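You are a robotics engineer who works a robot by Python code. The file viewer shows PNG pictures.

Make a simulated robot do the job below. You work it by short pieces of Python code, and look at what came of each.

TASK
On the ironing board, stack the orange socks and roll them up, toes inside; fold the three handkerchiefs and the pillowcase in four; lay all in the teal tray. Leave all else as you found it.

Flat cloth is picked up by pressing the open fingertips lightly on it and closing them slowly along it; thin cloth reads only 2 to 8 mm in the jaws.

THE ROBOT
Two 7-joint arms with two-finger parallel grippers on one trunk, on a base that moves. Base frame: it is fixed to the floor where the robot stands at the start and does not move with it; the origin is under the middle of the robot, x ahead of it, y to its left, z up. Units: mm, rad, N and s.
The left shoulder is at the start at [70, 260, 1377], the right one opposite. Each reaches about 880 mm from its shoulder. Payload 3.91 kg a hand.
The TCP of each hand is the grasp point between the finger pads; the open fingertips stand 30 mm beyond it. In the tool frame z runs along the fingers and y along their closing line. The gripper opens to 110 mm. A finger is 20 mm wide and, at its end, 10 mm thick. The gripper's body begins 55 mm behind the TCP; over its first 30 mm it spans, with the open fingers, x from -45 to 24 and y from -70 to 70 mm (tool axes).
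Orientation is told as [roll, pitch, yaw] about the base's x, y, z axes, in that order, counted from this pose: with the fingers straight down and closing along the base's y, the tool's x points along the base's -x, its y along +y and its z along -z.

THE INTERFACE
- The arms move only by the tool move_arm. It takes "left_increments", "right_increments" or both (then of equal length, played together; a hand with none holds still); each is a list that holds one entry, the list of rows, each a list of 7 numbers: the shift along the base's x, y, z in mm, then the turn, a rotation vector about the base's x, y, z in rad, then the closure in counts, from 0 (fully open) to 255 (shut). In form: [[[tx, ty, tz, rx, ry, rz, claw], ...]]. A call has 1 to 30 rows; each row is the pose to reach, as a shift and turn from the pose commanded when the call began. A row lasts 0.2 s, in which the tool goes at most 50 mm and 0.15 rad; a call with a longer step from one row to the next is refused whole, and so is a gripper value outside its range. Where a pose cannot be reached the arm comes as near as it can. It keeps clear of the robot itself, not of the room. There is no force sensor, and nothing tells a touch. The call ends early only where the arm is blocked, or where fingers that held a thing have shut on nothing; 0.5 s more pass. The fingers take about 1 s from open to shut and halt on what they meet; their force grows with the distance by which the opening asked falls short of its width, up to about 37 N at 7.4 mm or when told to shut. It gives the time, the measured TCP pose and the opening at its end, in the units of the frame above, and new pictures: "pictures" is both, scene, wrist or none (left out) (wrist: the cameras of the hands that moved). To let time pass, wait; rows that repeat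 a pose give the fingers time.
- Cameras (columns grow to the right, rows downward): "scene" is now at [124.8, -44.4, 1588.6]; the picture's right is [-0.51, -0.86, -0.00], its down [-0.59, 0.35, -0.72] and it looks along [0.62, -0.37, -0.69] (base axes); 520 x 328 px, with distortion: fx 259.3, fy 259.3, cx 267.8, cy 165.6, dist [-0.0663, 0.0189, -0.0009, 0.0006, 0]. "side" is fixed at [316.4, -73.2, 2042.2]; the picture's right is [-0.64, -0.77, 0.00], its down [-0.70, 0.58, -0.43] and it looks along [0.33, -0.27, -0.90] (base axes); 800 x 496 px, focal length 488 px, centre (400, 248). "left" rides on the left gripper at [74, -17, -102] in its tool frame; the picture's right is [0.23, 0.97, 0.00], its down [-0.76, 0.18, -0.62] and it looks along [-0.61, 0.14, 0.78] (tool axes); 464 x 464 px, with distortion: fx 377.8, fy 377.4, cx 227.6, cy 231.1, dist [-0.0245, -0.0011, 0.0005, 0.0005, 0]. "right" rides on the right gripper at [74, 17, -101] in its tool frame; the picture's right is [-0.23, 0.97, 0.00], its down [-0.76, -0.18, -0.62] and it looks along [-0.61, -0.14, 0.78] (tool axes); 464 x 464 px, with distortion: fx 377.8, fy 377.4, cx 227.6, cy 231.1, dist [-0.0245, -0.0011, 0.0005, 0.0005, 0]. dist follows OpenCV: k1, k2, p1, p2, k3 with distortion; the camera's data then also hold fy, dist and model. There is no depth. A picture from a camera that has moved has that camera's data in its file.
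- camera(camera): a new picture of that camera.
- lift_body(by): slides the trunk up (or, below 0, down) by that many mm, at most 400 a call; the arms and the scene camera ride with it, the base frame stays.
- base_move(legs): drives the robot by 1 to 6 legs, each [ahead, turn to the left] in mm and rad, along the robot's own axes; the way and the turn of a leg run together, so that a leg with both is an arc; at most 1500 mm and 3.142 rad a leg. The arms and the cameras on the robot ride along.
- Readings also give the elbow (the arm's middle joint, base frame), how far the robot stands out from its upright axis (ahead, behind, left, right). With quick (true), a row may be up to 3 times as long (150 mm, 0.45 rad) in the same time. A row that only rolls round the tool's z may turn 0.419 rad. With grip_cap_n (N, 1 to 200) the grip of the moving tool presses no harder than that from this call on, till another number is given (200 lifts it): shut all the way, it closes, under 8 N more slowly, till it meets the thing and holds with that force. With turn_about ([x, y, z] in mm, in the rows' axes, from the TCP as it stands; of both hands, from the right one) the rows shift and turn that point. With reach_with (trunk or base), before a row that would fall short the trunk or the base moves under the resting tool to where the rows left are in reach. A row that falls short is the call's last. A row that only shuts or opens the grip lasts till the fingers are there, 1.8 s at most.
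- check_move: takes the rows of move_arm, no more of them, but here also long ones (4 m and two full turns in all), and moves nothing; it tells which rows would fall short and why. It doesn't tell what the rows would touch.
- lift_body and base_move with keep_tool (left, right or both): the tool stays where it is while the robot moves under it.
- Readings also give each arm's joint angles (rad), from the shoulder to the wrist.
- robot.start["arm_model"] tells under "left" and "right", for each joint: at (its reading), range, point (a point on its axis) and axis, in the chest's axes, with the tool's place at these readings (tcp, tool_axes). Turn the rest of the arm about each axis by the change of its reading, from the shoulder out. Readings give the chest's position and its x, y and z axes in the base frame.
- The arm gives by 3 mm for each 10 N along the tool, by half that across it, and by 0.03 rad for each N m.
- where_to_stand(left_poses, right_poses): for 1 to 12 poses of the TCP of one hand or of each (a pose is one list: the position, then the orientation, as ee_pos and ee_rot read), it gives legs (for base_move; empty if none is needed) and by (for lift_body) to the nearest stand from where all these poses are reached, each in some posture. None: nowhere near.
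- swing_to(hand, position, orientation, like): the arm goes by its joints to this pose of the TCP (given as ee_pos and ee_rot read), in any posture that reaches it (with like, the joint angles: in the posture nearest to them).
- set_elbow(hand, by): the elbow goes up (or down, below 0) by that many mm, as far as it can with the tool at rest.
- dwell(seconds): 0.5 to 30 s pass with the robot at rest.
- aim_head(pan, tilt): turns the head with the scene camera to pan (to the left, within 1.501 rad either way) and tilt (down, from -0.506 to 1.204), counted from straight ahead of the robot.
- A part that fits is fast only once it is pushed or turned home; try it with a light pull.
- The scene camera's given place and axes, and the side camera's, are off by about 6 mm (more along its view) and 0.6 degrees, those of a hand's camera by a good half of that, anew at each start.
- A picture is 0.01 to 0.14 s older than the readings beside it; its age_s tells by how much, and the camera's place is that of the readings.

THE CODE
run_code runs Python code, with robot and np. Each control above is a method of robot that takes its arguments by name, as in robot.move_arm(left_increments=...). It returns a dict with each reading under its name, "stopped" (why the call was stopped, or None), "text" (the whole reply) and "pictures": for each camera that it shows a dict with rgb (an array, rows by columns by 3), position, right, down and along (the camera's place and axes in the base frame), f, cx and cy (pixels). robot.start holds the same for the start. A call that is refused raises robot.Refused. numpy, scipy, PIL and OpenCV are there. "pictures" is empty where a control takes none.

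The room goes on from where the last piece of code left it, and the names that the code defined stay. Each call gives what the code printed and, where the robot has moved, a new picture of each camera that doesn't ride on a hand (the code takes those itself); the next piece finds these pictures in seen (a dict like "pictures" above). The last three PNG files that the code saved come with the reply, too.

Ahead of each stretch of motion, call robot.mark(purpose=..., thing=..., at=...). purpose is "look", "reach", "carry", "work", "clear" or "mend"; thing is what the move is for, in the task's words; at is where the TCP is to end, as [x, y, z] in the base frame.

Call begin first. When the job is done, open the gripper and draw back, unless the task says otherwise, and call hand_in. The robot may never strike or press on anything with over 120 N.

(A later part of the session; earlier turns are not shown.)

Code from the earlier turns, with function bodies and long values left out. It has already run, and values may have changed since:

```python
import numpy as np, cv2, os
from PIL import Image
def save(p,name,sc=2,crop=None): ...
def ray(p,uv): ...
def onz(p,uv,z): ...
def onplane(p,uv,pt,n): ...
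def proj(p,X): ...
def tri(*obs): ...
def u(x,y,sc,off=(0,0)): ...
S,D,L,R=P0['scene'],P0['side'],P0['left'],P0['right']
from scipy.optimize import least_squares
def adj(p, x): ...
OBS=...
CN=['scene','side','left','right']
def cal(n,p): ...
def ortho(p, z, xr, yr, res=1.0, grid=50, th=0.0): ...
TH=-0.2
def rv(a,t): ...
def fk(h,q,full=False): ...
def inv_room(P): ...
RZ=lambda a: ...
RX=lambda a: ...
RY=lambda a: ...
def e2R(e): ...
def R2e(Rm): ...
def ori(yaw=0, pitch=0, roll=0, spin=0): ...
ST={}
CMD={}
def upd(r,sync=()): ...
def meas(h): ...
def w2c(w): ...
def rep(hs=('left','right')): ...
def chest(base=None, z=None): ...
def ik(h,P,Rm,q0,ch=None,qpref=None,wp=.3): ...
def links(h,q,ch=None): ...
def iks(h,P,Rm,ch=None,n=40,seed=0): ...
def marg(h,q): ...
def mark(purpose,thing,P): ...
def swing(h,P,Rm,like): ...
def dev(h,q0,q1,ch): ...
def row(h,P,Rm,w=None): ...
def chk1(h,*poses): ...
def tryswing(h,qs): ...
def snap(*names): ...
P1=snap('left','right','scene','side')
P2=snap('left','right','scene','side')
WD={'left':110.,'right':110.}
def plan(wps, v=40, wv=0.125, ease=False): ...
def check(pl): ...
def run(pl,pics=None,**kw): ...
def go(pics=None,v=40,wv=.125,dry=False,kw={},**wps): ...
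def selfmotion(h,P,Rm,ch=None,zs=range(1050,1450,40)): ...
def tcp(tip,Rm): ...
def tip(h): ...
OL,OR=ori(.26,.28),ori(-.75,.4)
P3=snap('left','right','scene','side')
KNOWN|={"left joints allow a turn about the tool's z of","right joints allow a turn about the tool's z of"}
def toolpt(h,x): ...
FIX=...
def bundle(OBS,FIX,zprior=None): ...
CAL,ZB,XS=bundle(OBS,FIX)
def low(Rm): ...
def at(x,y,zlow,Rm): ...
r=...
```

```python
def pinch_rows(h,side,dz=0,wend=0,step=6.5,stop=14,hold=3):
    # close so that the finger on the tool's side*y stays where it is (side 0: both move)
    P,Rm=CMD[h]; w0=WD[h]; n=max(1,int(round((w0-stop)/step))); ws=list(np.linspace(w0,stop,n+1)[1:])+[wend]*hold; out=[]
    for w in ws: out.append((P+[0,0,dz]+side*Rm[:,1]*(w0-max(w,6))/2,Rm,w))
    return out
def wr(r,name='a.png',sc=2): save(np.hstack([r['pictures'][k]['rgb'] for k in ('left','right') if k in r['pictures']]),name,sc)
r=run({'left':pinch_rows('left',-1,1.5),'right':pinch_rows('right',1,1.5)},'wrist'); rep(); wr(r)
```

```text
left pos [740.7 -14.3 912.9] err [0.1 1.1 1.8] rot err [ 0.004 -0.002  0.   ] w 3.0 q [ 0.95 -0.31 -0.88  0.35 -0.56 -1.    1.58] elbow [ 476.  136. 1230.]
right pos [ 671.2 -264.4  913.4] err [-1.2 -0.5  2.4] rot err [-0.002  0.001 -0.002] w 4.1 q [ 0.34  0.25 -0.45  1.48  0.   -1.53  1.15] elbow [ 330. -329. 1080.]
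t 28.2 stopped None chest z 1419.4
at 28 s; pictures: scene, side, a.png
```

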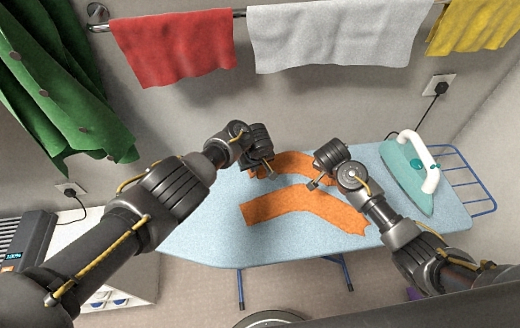

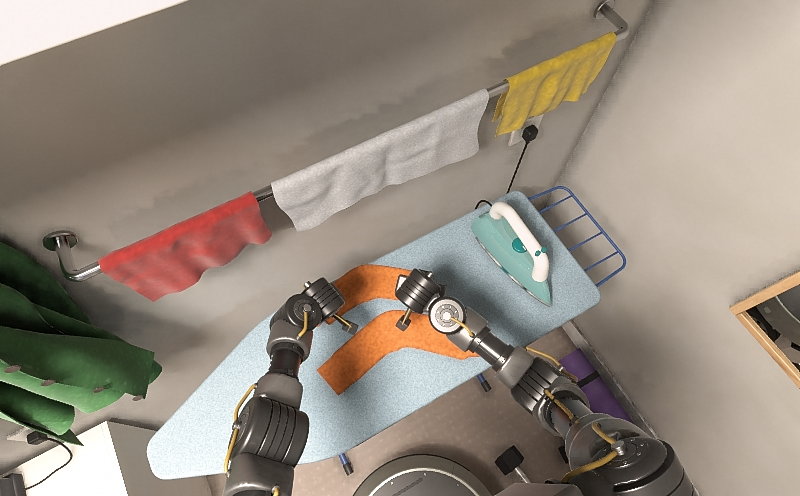

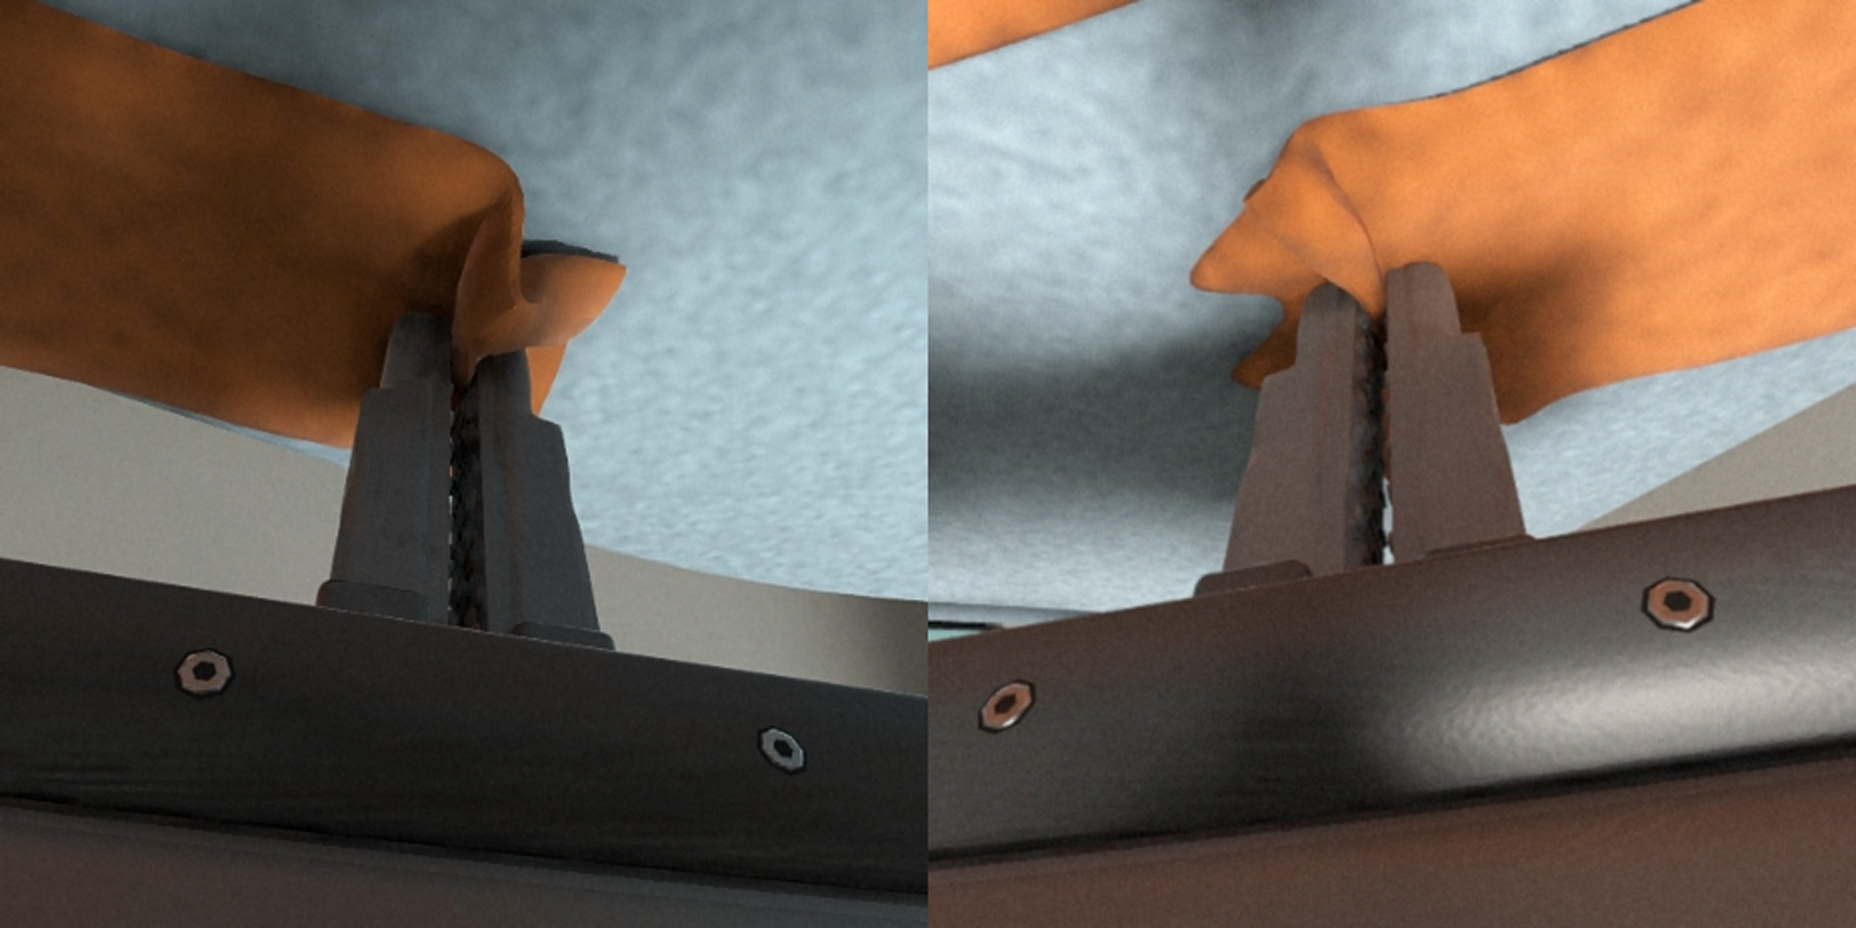

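```python
G0={h:CMD[h][0].copy() for h in CMD}
mark('carry','orange socks',G0['right']+[-149.5,-2,4])
r=go(pics='wrist',v=25,**{h:[(G0[h]+[-5,0,35],None,0),(G0[h]+[-45,0,70],None,0),(G0[h]+[-100,-1,62],None,0),(G0[h]+[-130,-2,35],None,0)] for h in G0}); wr(r)
def tops(name='b.png',xr=(380,850),yr=(-500,250),res=.6,z=None,cams=('scene','side'),ps=None):
    ps=ps or snap(*cams); z=882 if z is None else z
    ims=[ortho(cal(n,ps[n]),z,xr,yr,res,50,TH) for n in cams]
    Image.fromarray(np.vstack(ims) if (yr[1]-yr[0])>(xr[1]-xr[0])*1.15 else np.hstack(ims)).save(name); return ps
_=tops(res=.8)
```

```text
left pos [610.7 -17.6 946. ] err [ 0.  -0.2 -0.1] rot err [ 0.002 -0.    -0.   ] w 3.0 q [ 0.44 -0.13 -0.79  1.39 -0.22 -1.66  1.26] elbow [ 357.  200. 1093.]
right pos [ 542.8 -265.6  945.8] err [ 0.3  0.4 -0.2] rot err [-0.001 -0.001 -0.001] w 3.7 q [ 0.06  0.39 -0.48  1.99 -0.02 -1.74  1.29] elbow [ 231. -380. 1067.]
t 31.3 stopped None chest z 1419.2
at 31 s; pictures: scene, side, a.png, b.png
```

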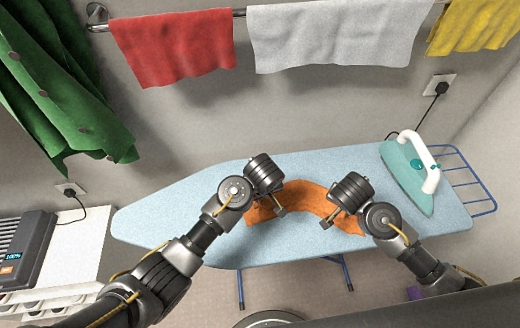

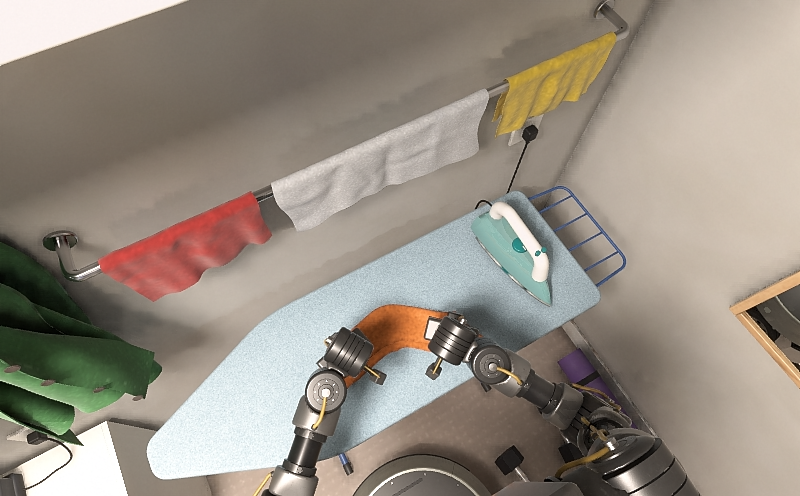

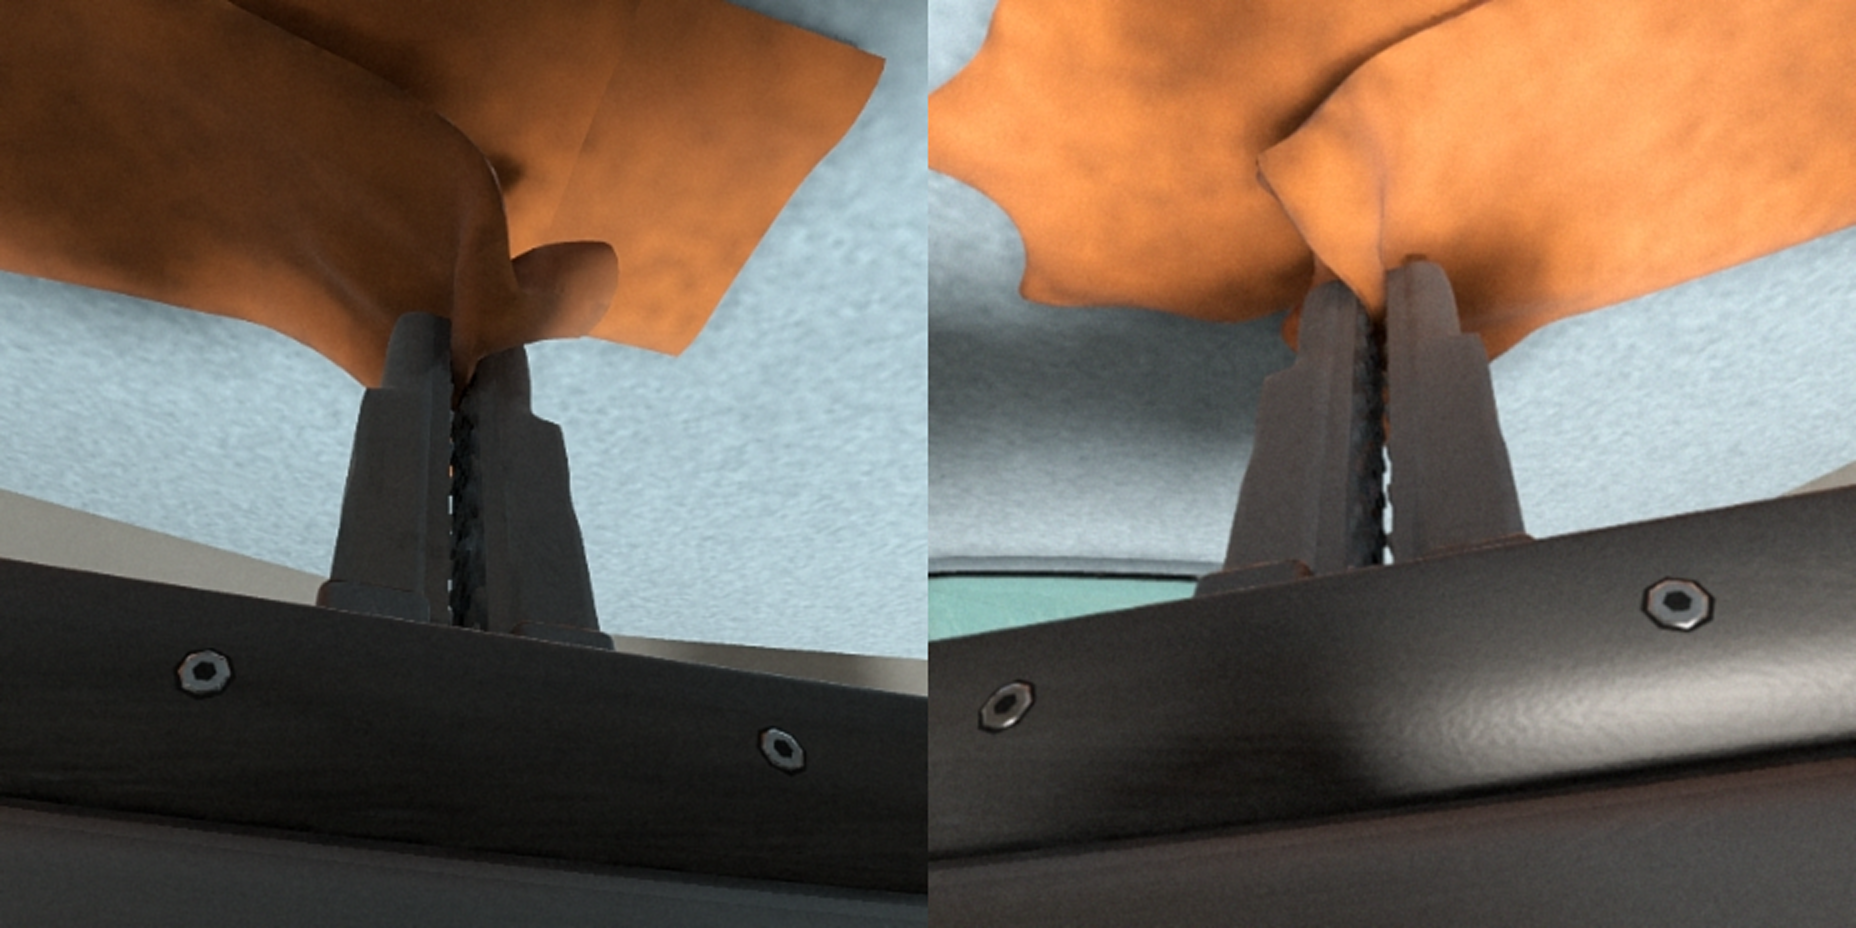

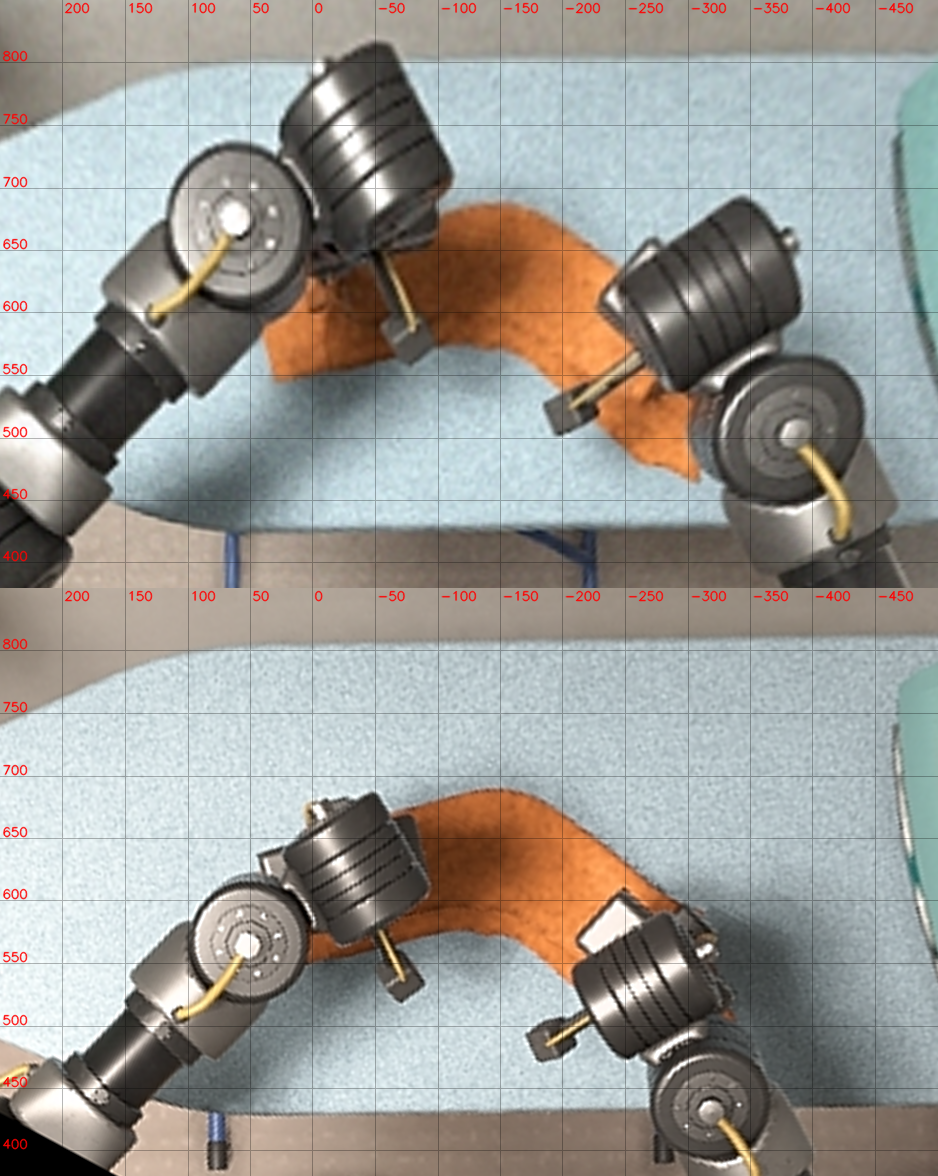

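```python
r=go(pics='wrist',v=12,**{h:[(G0[h]+[-152,-2,18],None,0),(G0[h]+[-151,-2,4],None,0)] for h in G0})
def open_rows(h,side,w1,dz=0,n=7):
    P,Rm=CMD[h]
    return [(P+[0,0,dz]-side*Rm[:,1]*(w-6)/2,Rm,w) for w in np.linspace(14,w1,n)]
mark('clear','orange socks',CMD['right'][0]+[-15,-16,0])
r=run({'left':open_rows('left',-1,50),'right':open_rows('right',1,50)},'wrist'); rep(); wr(r)
_=tops(res=.8)
```

```text
left pos [589.6 -17.3 916. ] err [-0.1  0.1  0.9] rot err [ 0.001 -0.003 -0.001] w 3.0 q [ 0.41 -0.1  -0.86  1.38 -0.2  -1.6   1.31] elbow [ 345.  211. 1085.]
right pos [ 521.  -265.9  916.5] err [-0.4  0.   1.5] rot err [-0.001 -0.003 -0.002] w 3.7 q [ 0.02  0.45 -0.55  1.96 -0.02 -1.65  1.39] elbow [ 215. -397. 1072.]
t 32.9 stopped None chest z 1419.3
left pos [584.    3.7 915.4] err [ 0.  -0.2  0.3] rot err [-0.002 -0.001 -0.002] w 50.0 q [ 0.38 -0.06 -0.83  1.46 -0.21 -1.62  1.28] elbow [ 335.  227. 1077.]
right pos [ 506.8 -281.9  915.4] err [0.4 0.1 0.4] rot err [ 0.002 -0.002 -0.002] w 50.0 q [-0.04  0.47 -0.5   2.   -0.01 -1.63  1.35] elbow [ 196. -406. 1074.]
t 35.1 stopped None chest z 1419.2
at 37 s; pictures: scene, side, a.png, b.png
```

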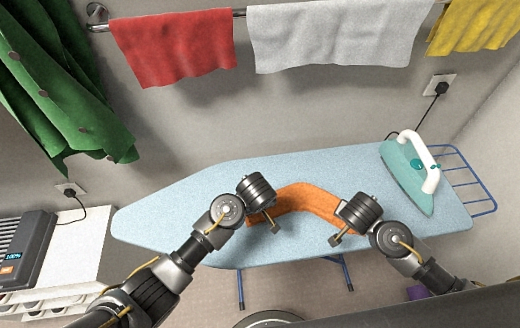

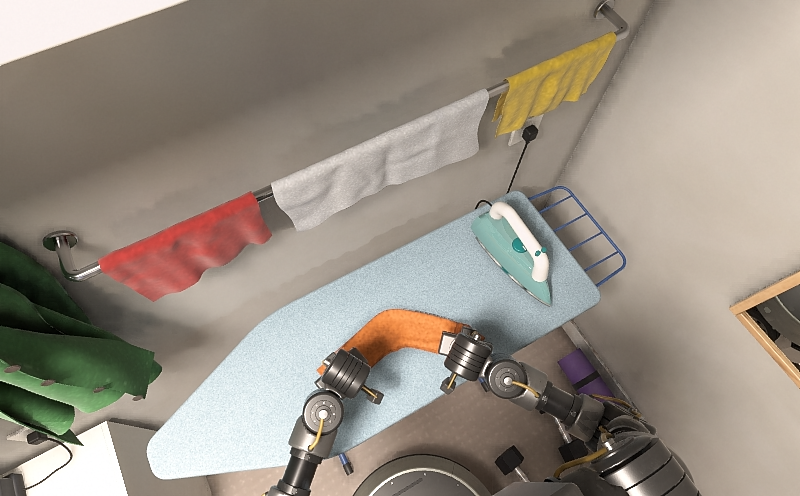

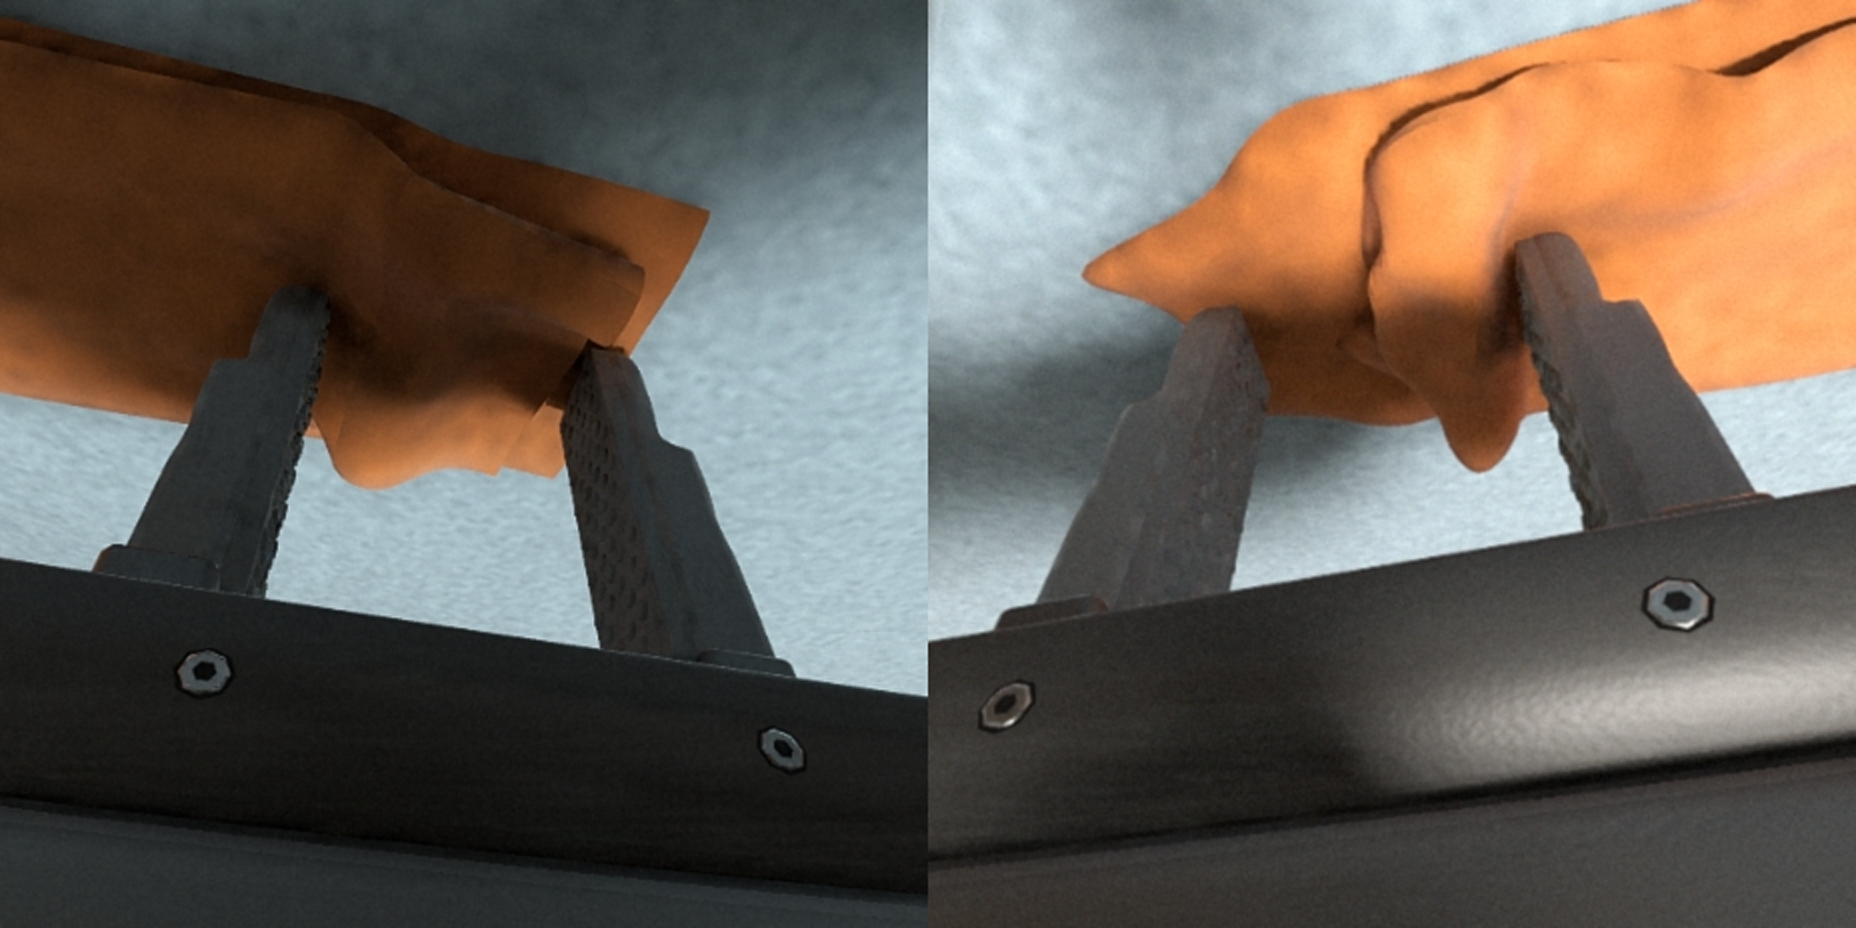

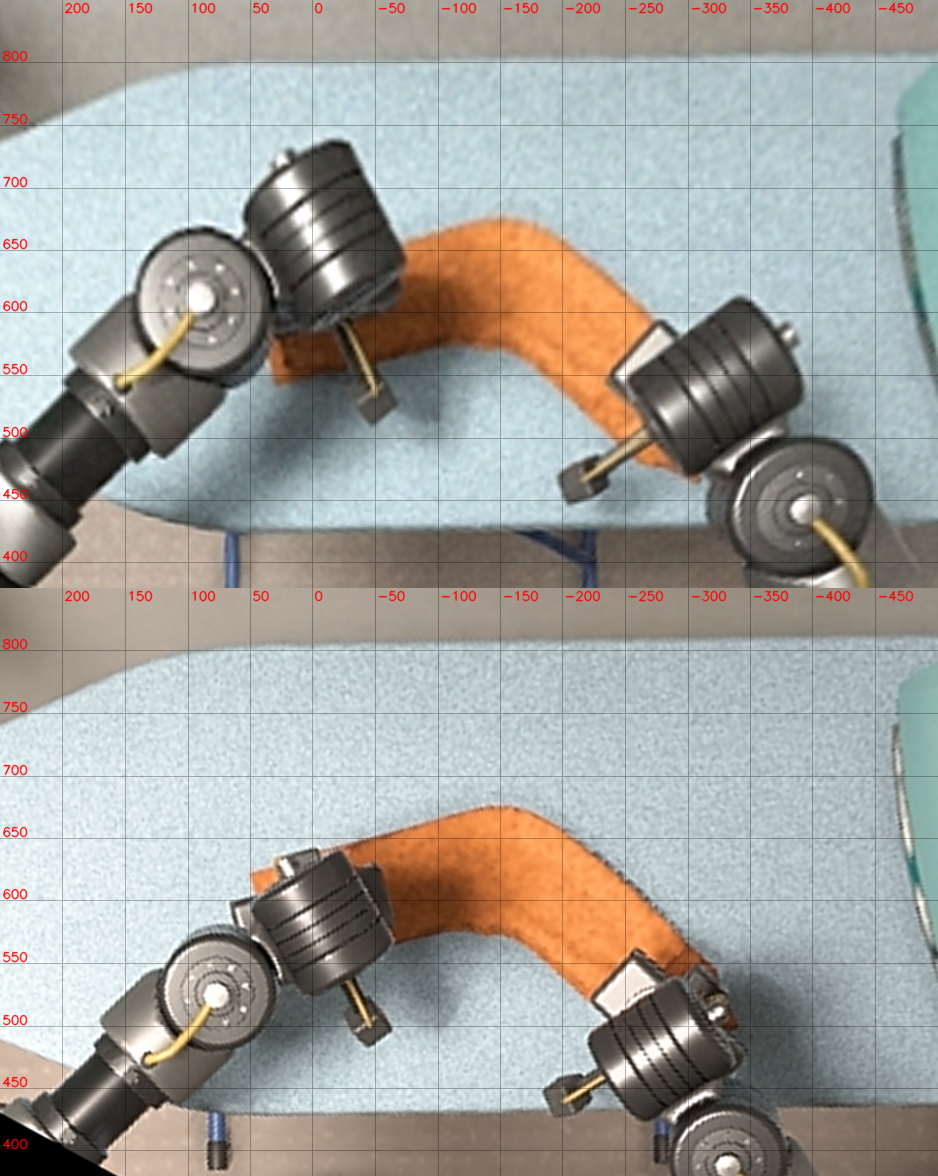

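```python
mark('clear','orange socks',CMD['right'][0]+[-8,-8,45])
pL=CMD['left'][0];pR=CMD['right'][0]
r=go(pics='wrist',left=[(pL+[0,0,25],None,50,2),(pL+[-20,90,70],ori(.1,.55),50),((540,230,1000),ori(0,.8),50)],right=[(pR+[0,0,25],None,50),(pR+[-8,-8,45],None,50)]); wr(r)
ps=tops(res=.8)
```

```text
left pos [539.7 230.2 999.8] err [-0.3  0.2 -0.2] rot err [-0.003  0.006  0.003] w 49.6 q [ 1.17  0.62 -2.03  2.21 -0.88 -1.45  2.81] elbow [ 468.  471. 1280.]
right pos [ 499.1 -289.9  960. ] err [ 0.7  0.1 -0. ] rot err [ 0.001 -0.001 -0.002] w 50.0 q [-0.06  0.45 -0.41  2.14  0.01 -1.76  1.25] elbow [ 188. -402. 1072.]
t 41.2 stopped None chest z 1419.2
at 41 s; pictures: scene, side, a.png, b.png
```

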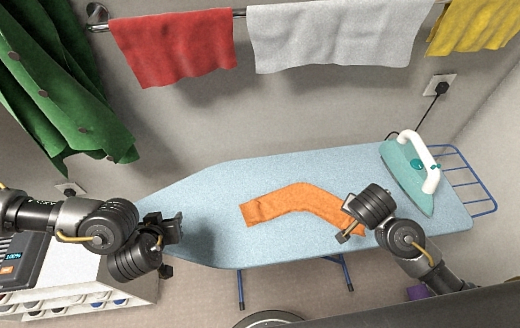

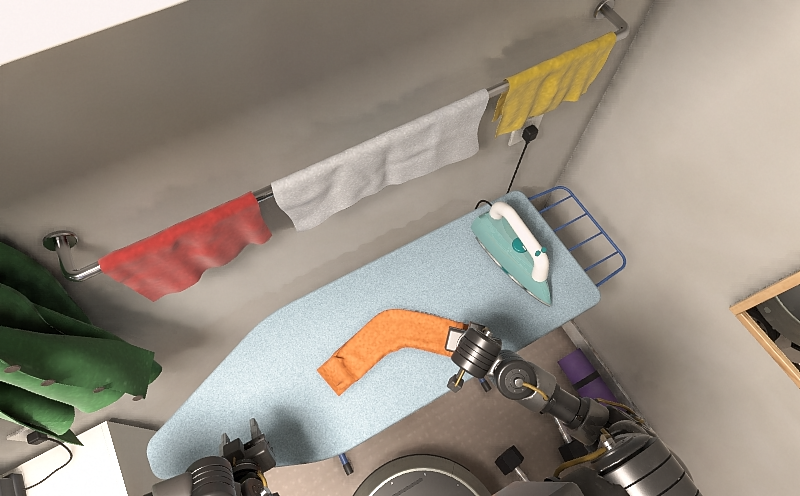

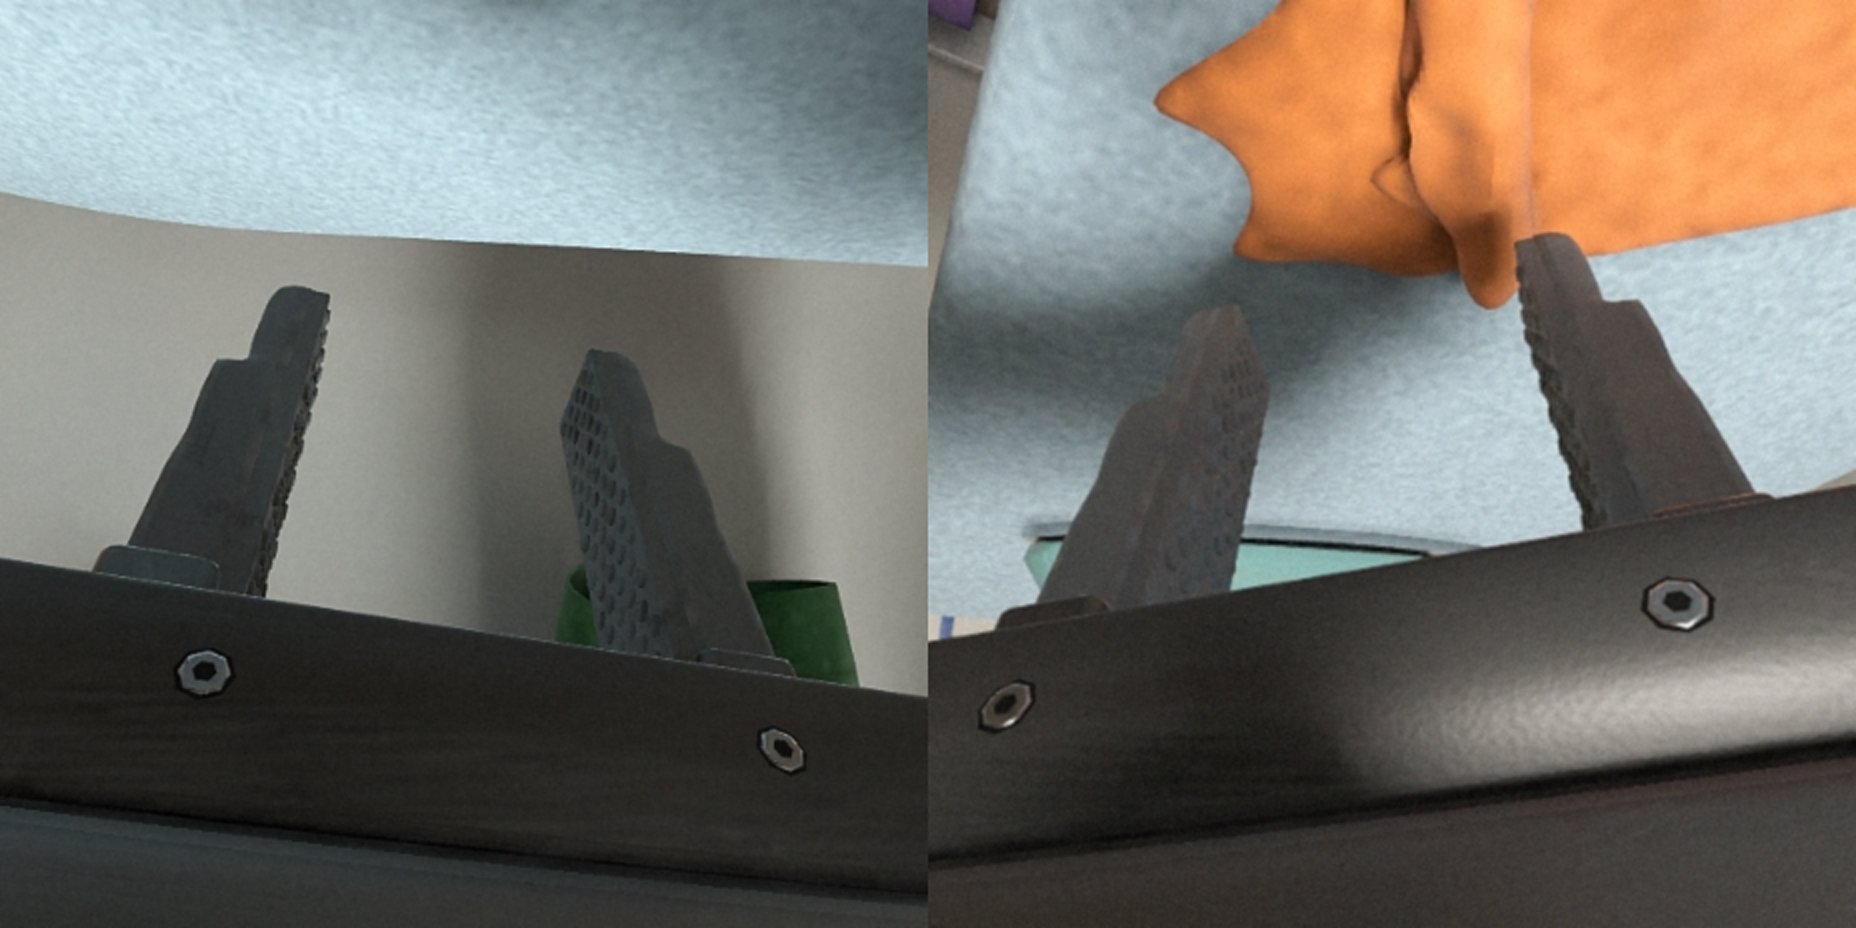

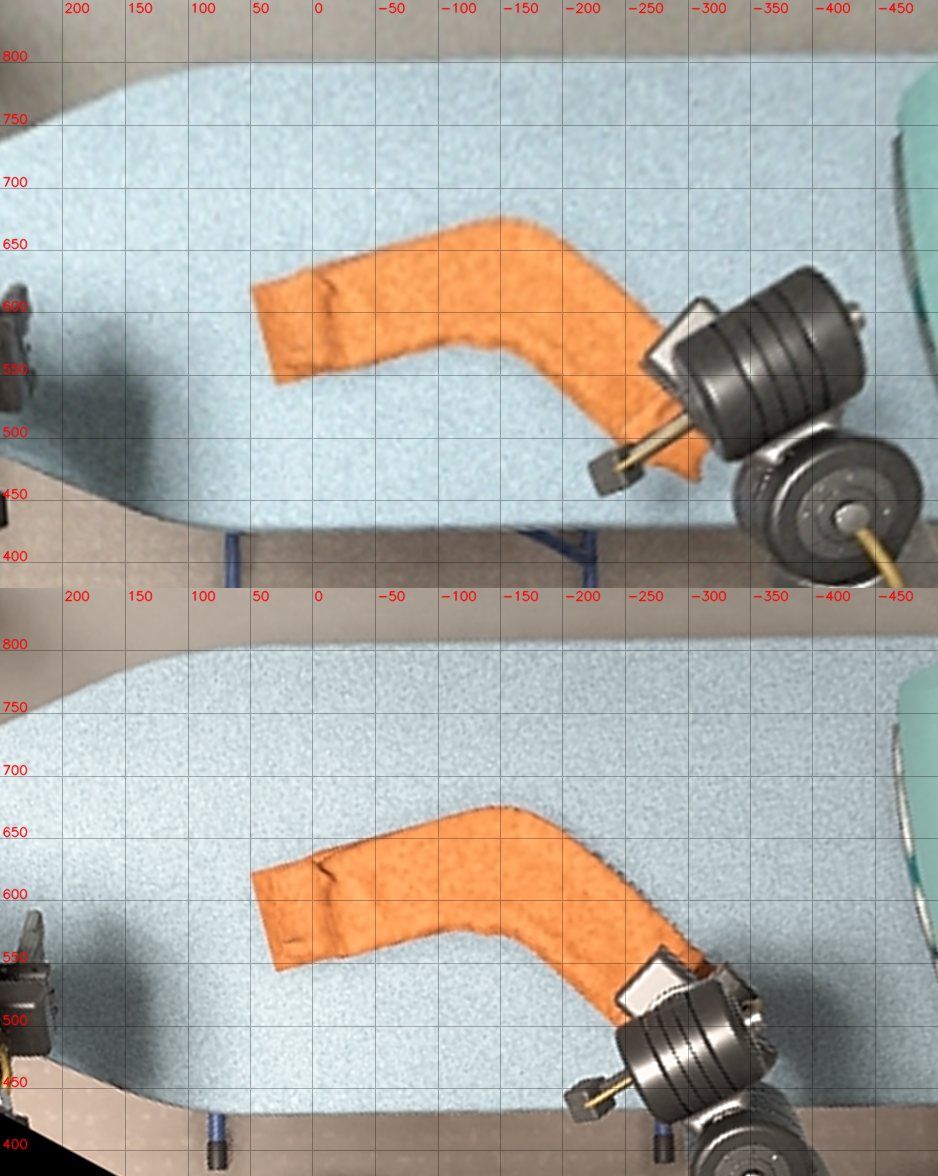

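```python
O1=ori(-.75,.4,.07)
mark('reach','orange socks',at(515,-294,880.5,O1))
r=go(right=[(at(515,-294,895,O1),O1,54,2),(at(515,-294,880,O1),O1,54,3)],pics='wrist'); a=r['pictures']['right']
def pinch_rows(h,side,dz=0,wend=0,step=6.5,stop=14,hold=3,wmin=6):
    P,Rm=CMD[h]; w0=WD[h]; n=max(1,int(round((w0-stop)/step))); ws=list(np.linspace(w0,stop,n+1)[1:])+[wend]*hold; out=[]
    d=Rm[:,1].copy(); d[2]=0
    for w in ws:
        k=(w0-max(w,wmin))/2
        out.append((P+[0,0,dz+abs(Rm[2,1])*-k]+side*d*k,Rm,w))
    return out
mark('work','orange socks',CMD['right'][0]+[16,17,0])
r=run({'right':pinch_rows('right',1,1.0,wmin=8)},'wrist'); rep(('right',))
save(np.hstack([a['rgb'],r['pictures']['right']['rgb']]),'a.png',2)
```

```text
right pos [ 505.1 -286.8  914.3] err [0.1 0.8 2.8] rot err [-0.005  0.001  0.   ] w 54.0 q [-0.09  0.46 -0.44  2.02  0.02 -1.54  1.27] elbow [ 176. -405. 1074.]
t 42.5 stopped None chest z 1419.3
right pos [ 519.5 -270.8  913.9] err [-0.8 -0.4  2.9] rot err [-0.005 -0.005 -0.005] w 7.4 q [-0.03  0.46 -0.51  1.98  0.03 -1.56  1.32] elbow [ 198. -402. 1072.]
t 44.4 stopped None chest z 1419.2
at 45 s; pictures: scene, side, a.png
```

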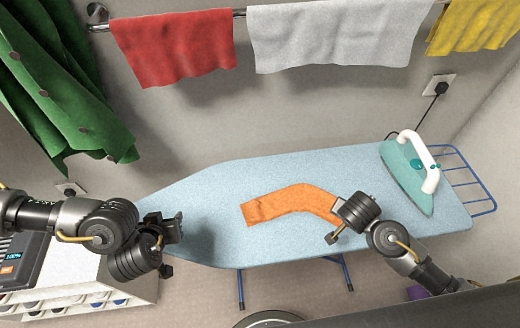

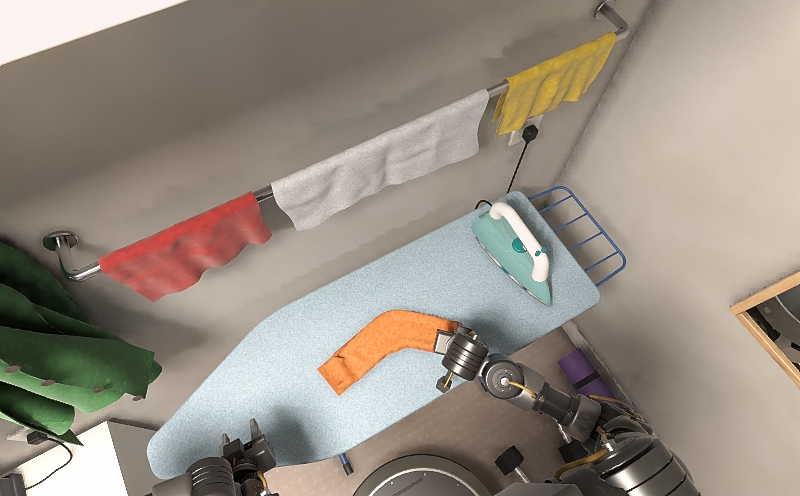

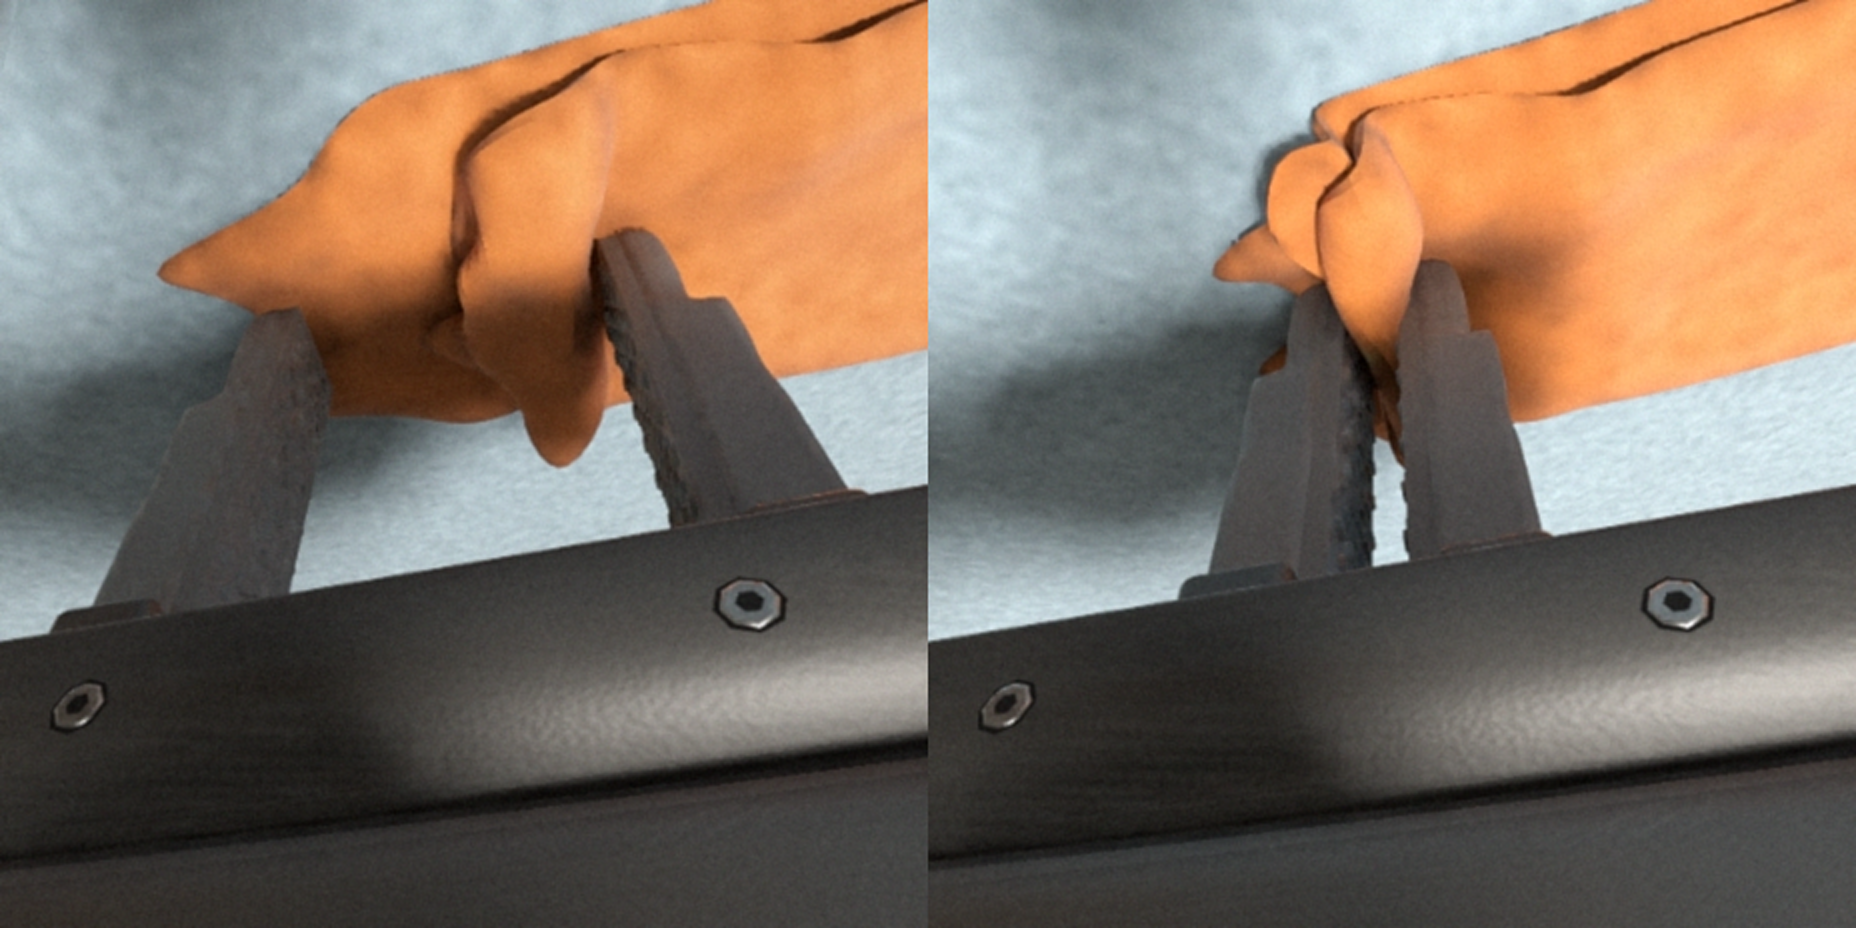

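```python
T0=np.array([493,-318.]); E1=np.array([.68,.73])
def sp(s,z,Rm,T=None,E=None):
    T=T0 if T is None else T; E=E1 if E is None else E
    return at(*(T+E*s),z,Rm)
def arc1(r1,pit):
    out=[]
    for s_,z,f in [(59,896,0),(70,912,.25),(90,922,.55),(108,914,.85),(116,897,1)]:
        o=ori(-.75,.4+(pit-.4)*min(1,2*f),.07+(r1-.07)*f); out.append((sp(s_,z,o),o,0,2))
    return out
for r1 in (-.2,-.35,-.5,-.7):
    for pit in (.4,.6): print(r1,pit,check(plan(dict(right=arc1(r1,pit))))[:140])
```

```text
-0.2 0.4 every row is in reach
-0.2 0.6 every row is in reach
-0.35 0.4 right hand would fall short: row 9 (row 9: joint 6 at its end (1 is at the shoulder); short by 6.0 mm and 0.017 rad; another posture of the 
-0.35 0.6 right hand would fall short: row 8, 9, 10 (row 8: joint 6 at its end (1 is at the shoulder); short by 3.0 mm and 0.017 rad; another posture 
-0.5 0.4 right hand would fall short: row 7, 8, 9, 10 (row 7: joint 6 at its end (1 is at the shoulder); short by 12.0 mm and 0.087 rad; another post
-0.5 0.6 right hand would fall short: row 7, 8, 9, 10 (row 7: joint 6 at its end (1 is at the shoulder); short by 13.0 mm and 0.087 rad; another post
-0.7 0.4 right hand would fall short: row 6, 7, 8, 9, 10 (row 6: joint 6 at its end (1 is at the shoulder); short by 12.0 mm and 0.087 rad; another p
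-0.7 0.6 right hand would fall short: row 7, 8, 9, 10, 11 (row 7: joint 6 at its end (1 is at the shoulder); short by 12.0 mm and 0.105 rad; the last
at 45 s; pictures: scene, side
```

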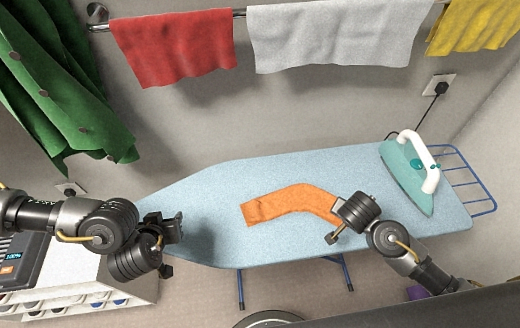

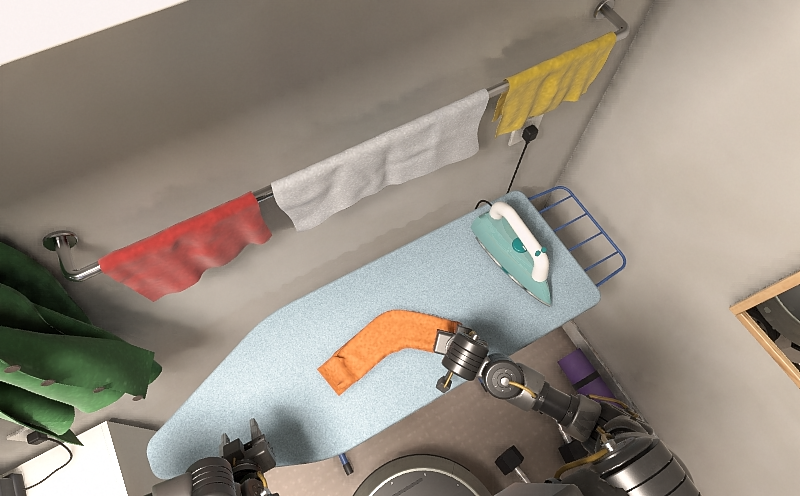

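```python
mark('work','orange socks',arc1(-.25,.4)[-1][0])
w=arc1(-.25,.4)
r=go(right=w,pics='wrist'); a=r['pictures']['right']
ps=snap('scene','side','left')
save(np.hstack([a['rgb'],ps['left']['rgb']]),'a.png',2)
_=tops(xr=(420,720),yr=(-400,0),res=.5,ps=ps)
```

```text
right pos [ 569.  -220.1  927.9] err [0.3 0.1 0.2] rot err [-0.    -0.003 -0.002] w 7.0 q [ 0.3   0.3  -0.71  1.71 -0.04 -1.94  1.47] elbow [ 313. -339. 1075.]
t 47.0 stopped None chest z 1419.2
at 47 s; pictures: scene, side, a.png, b.png
```

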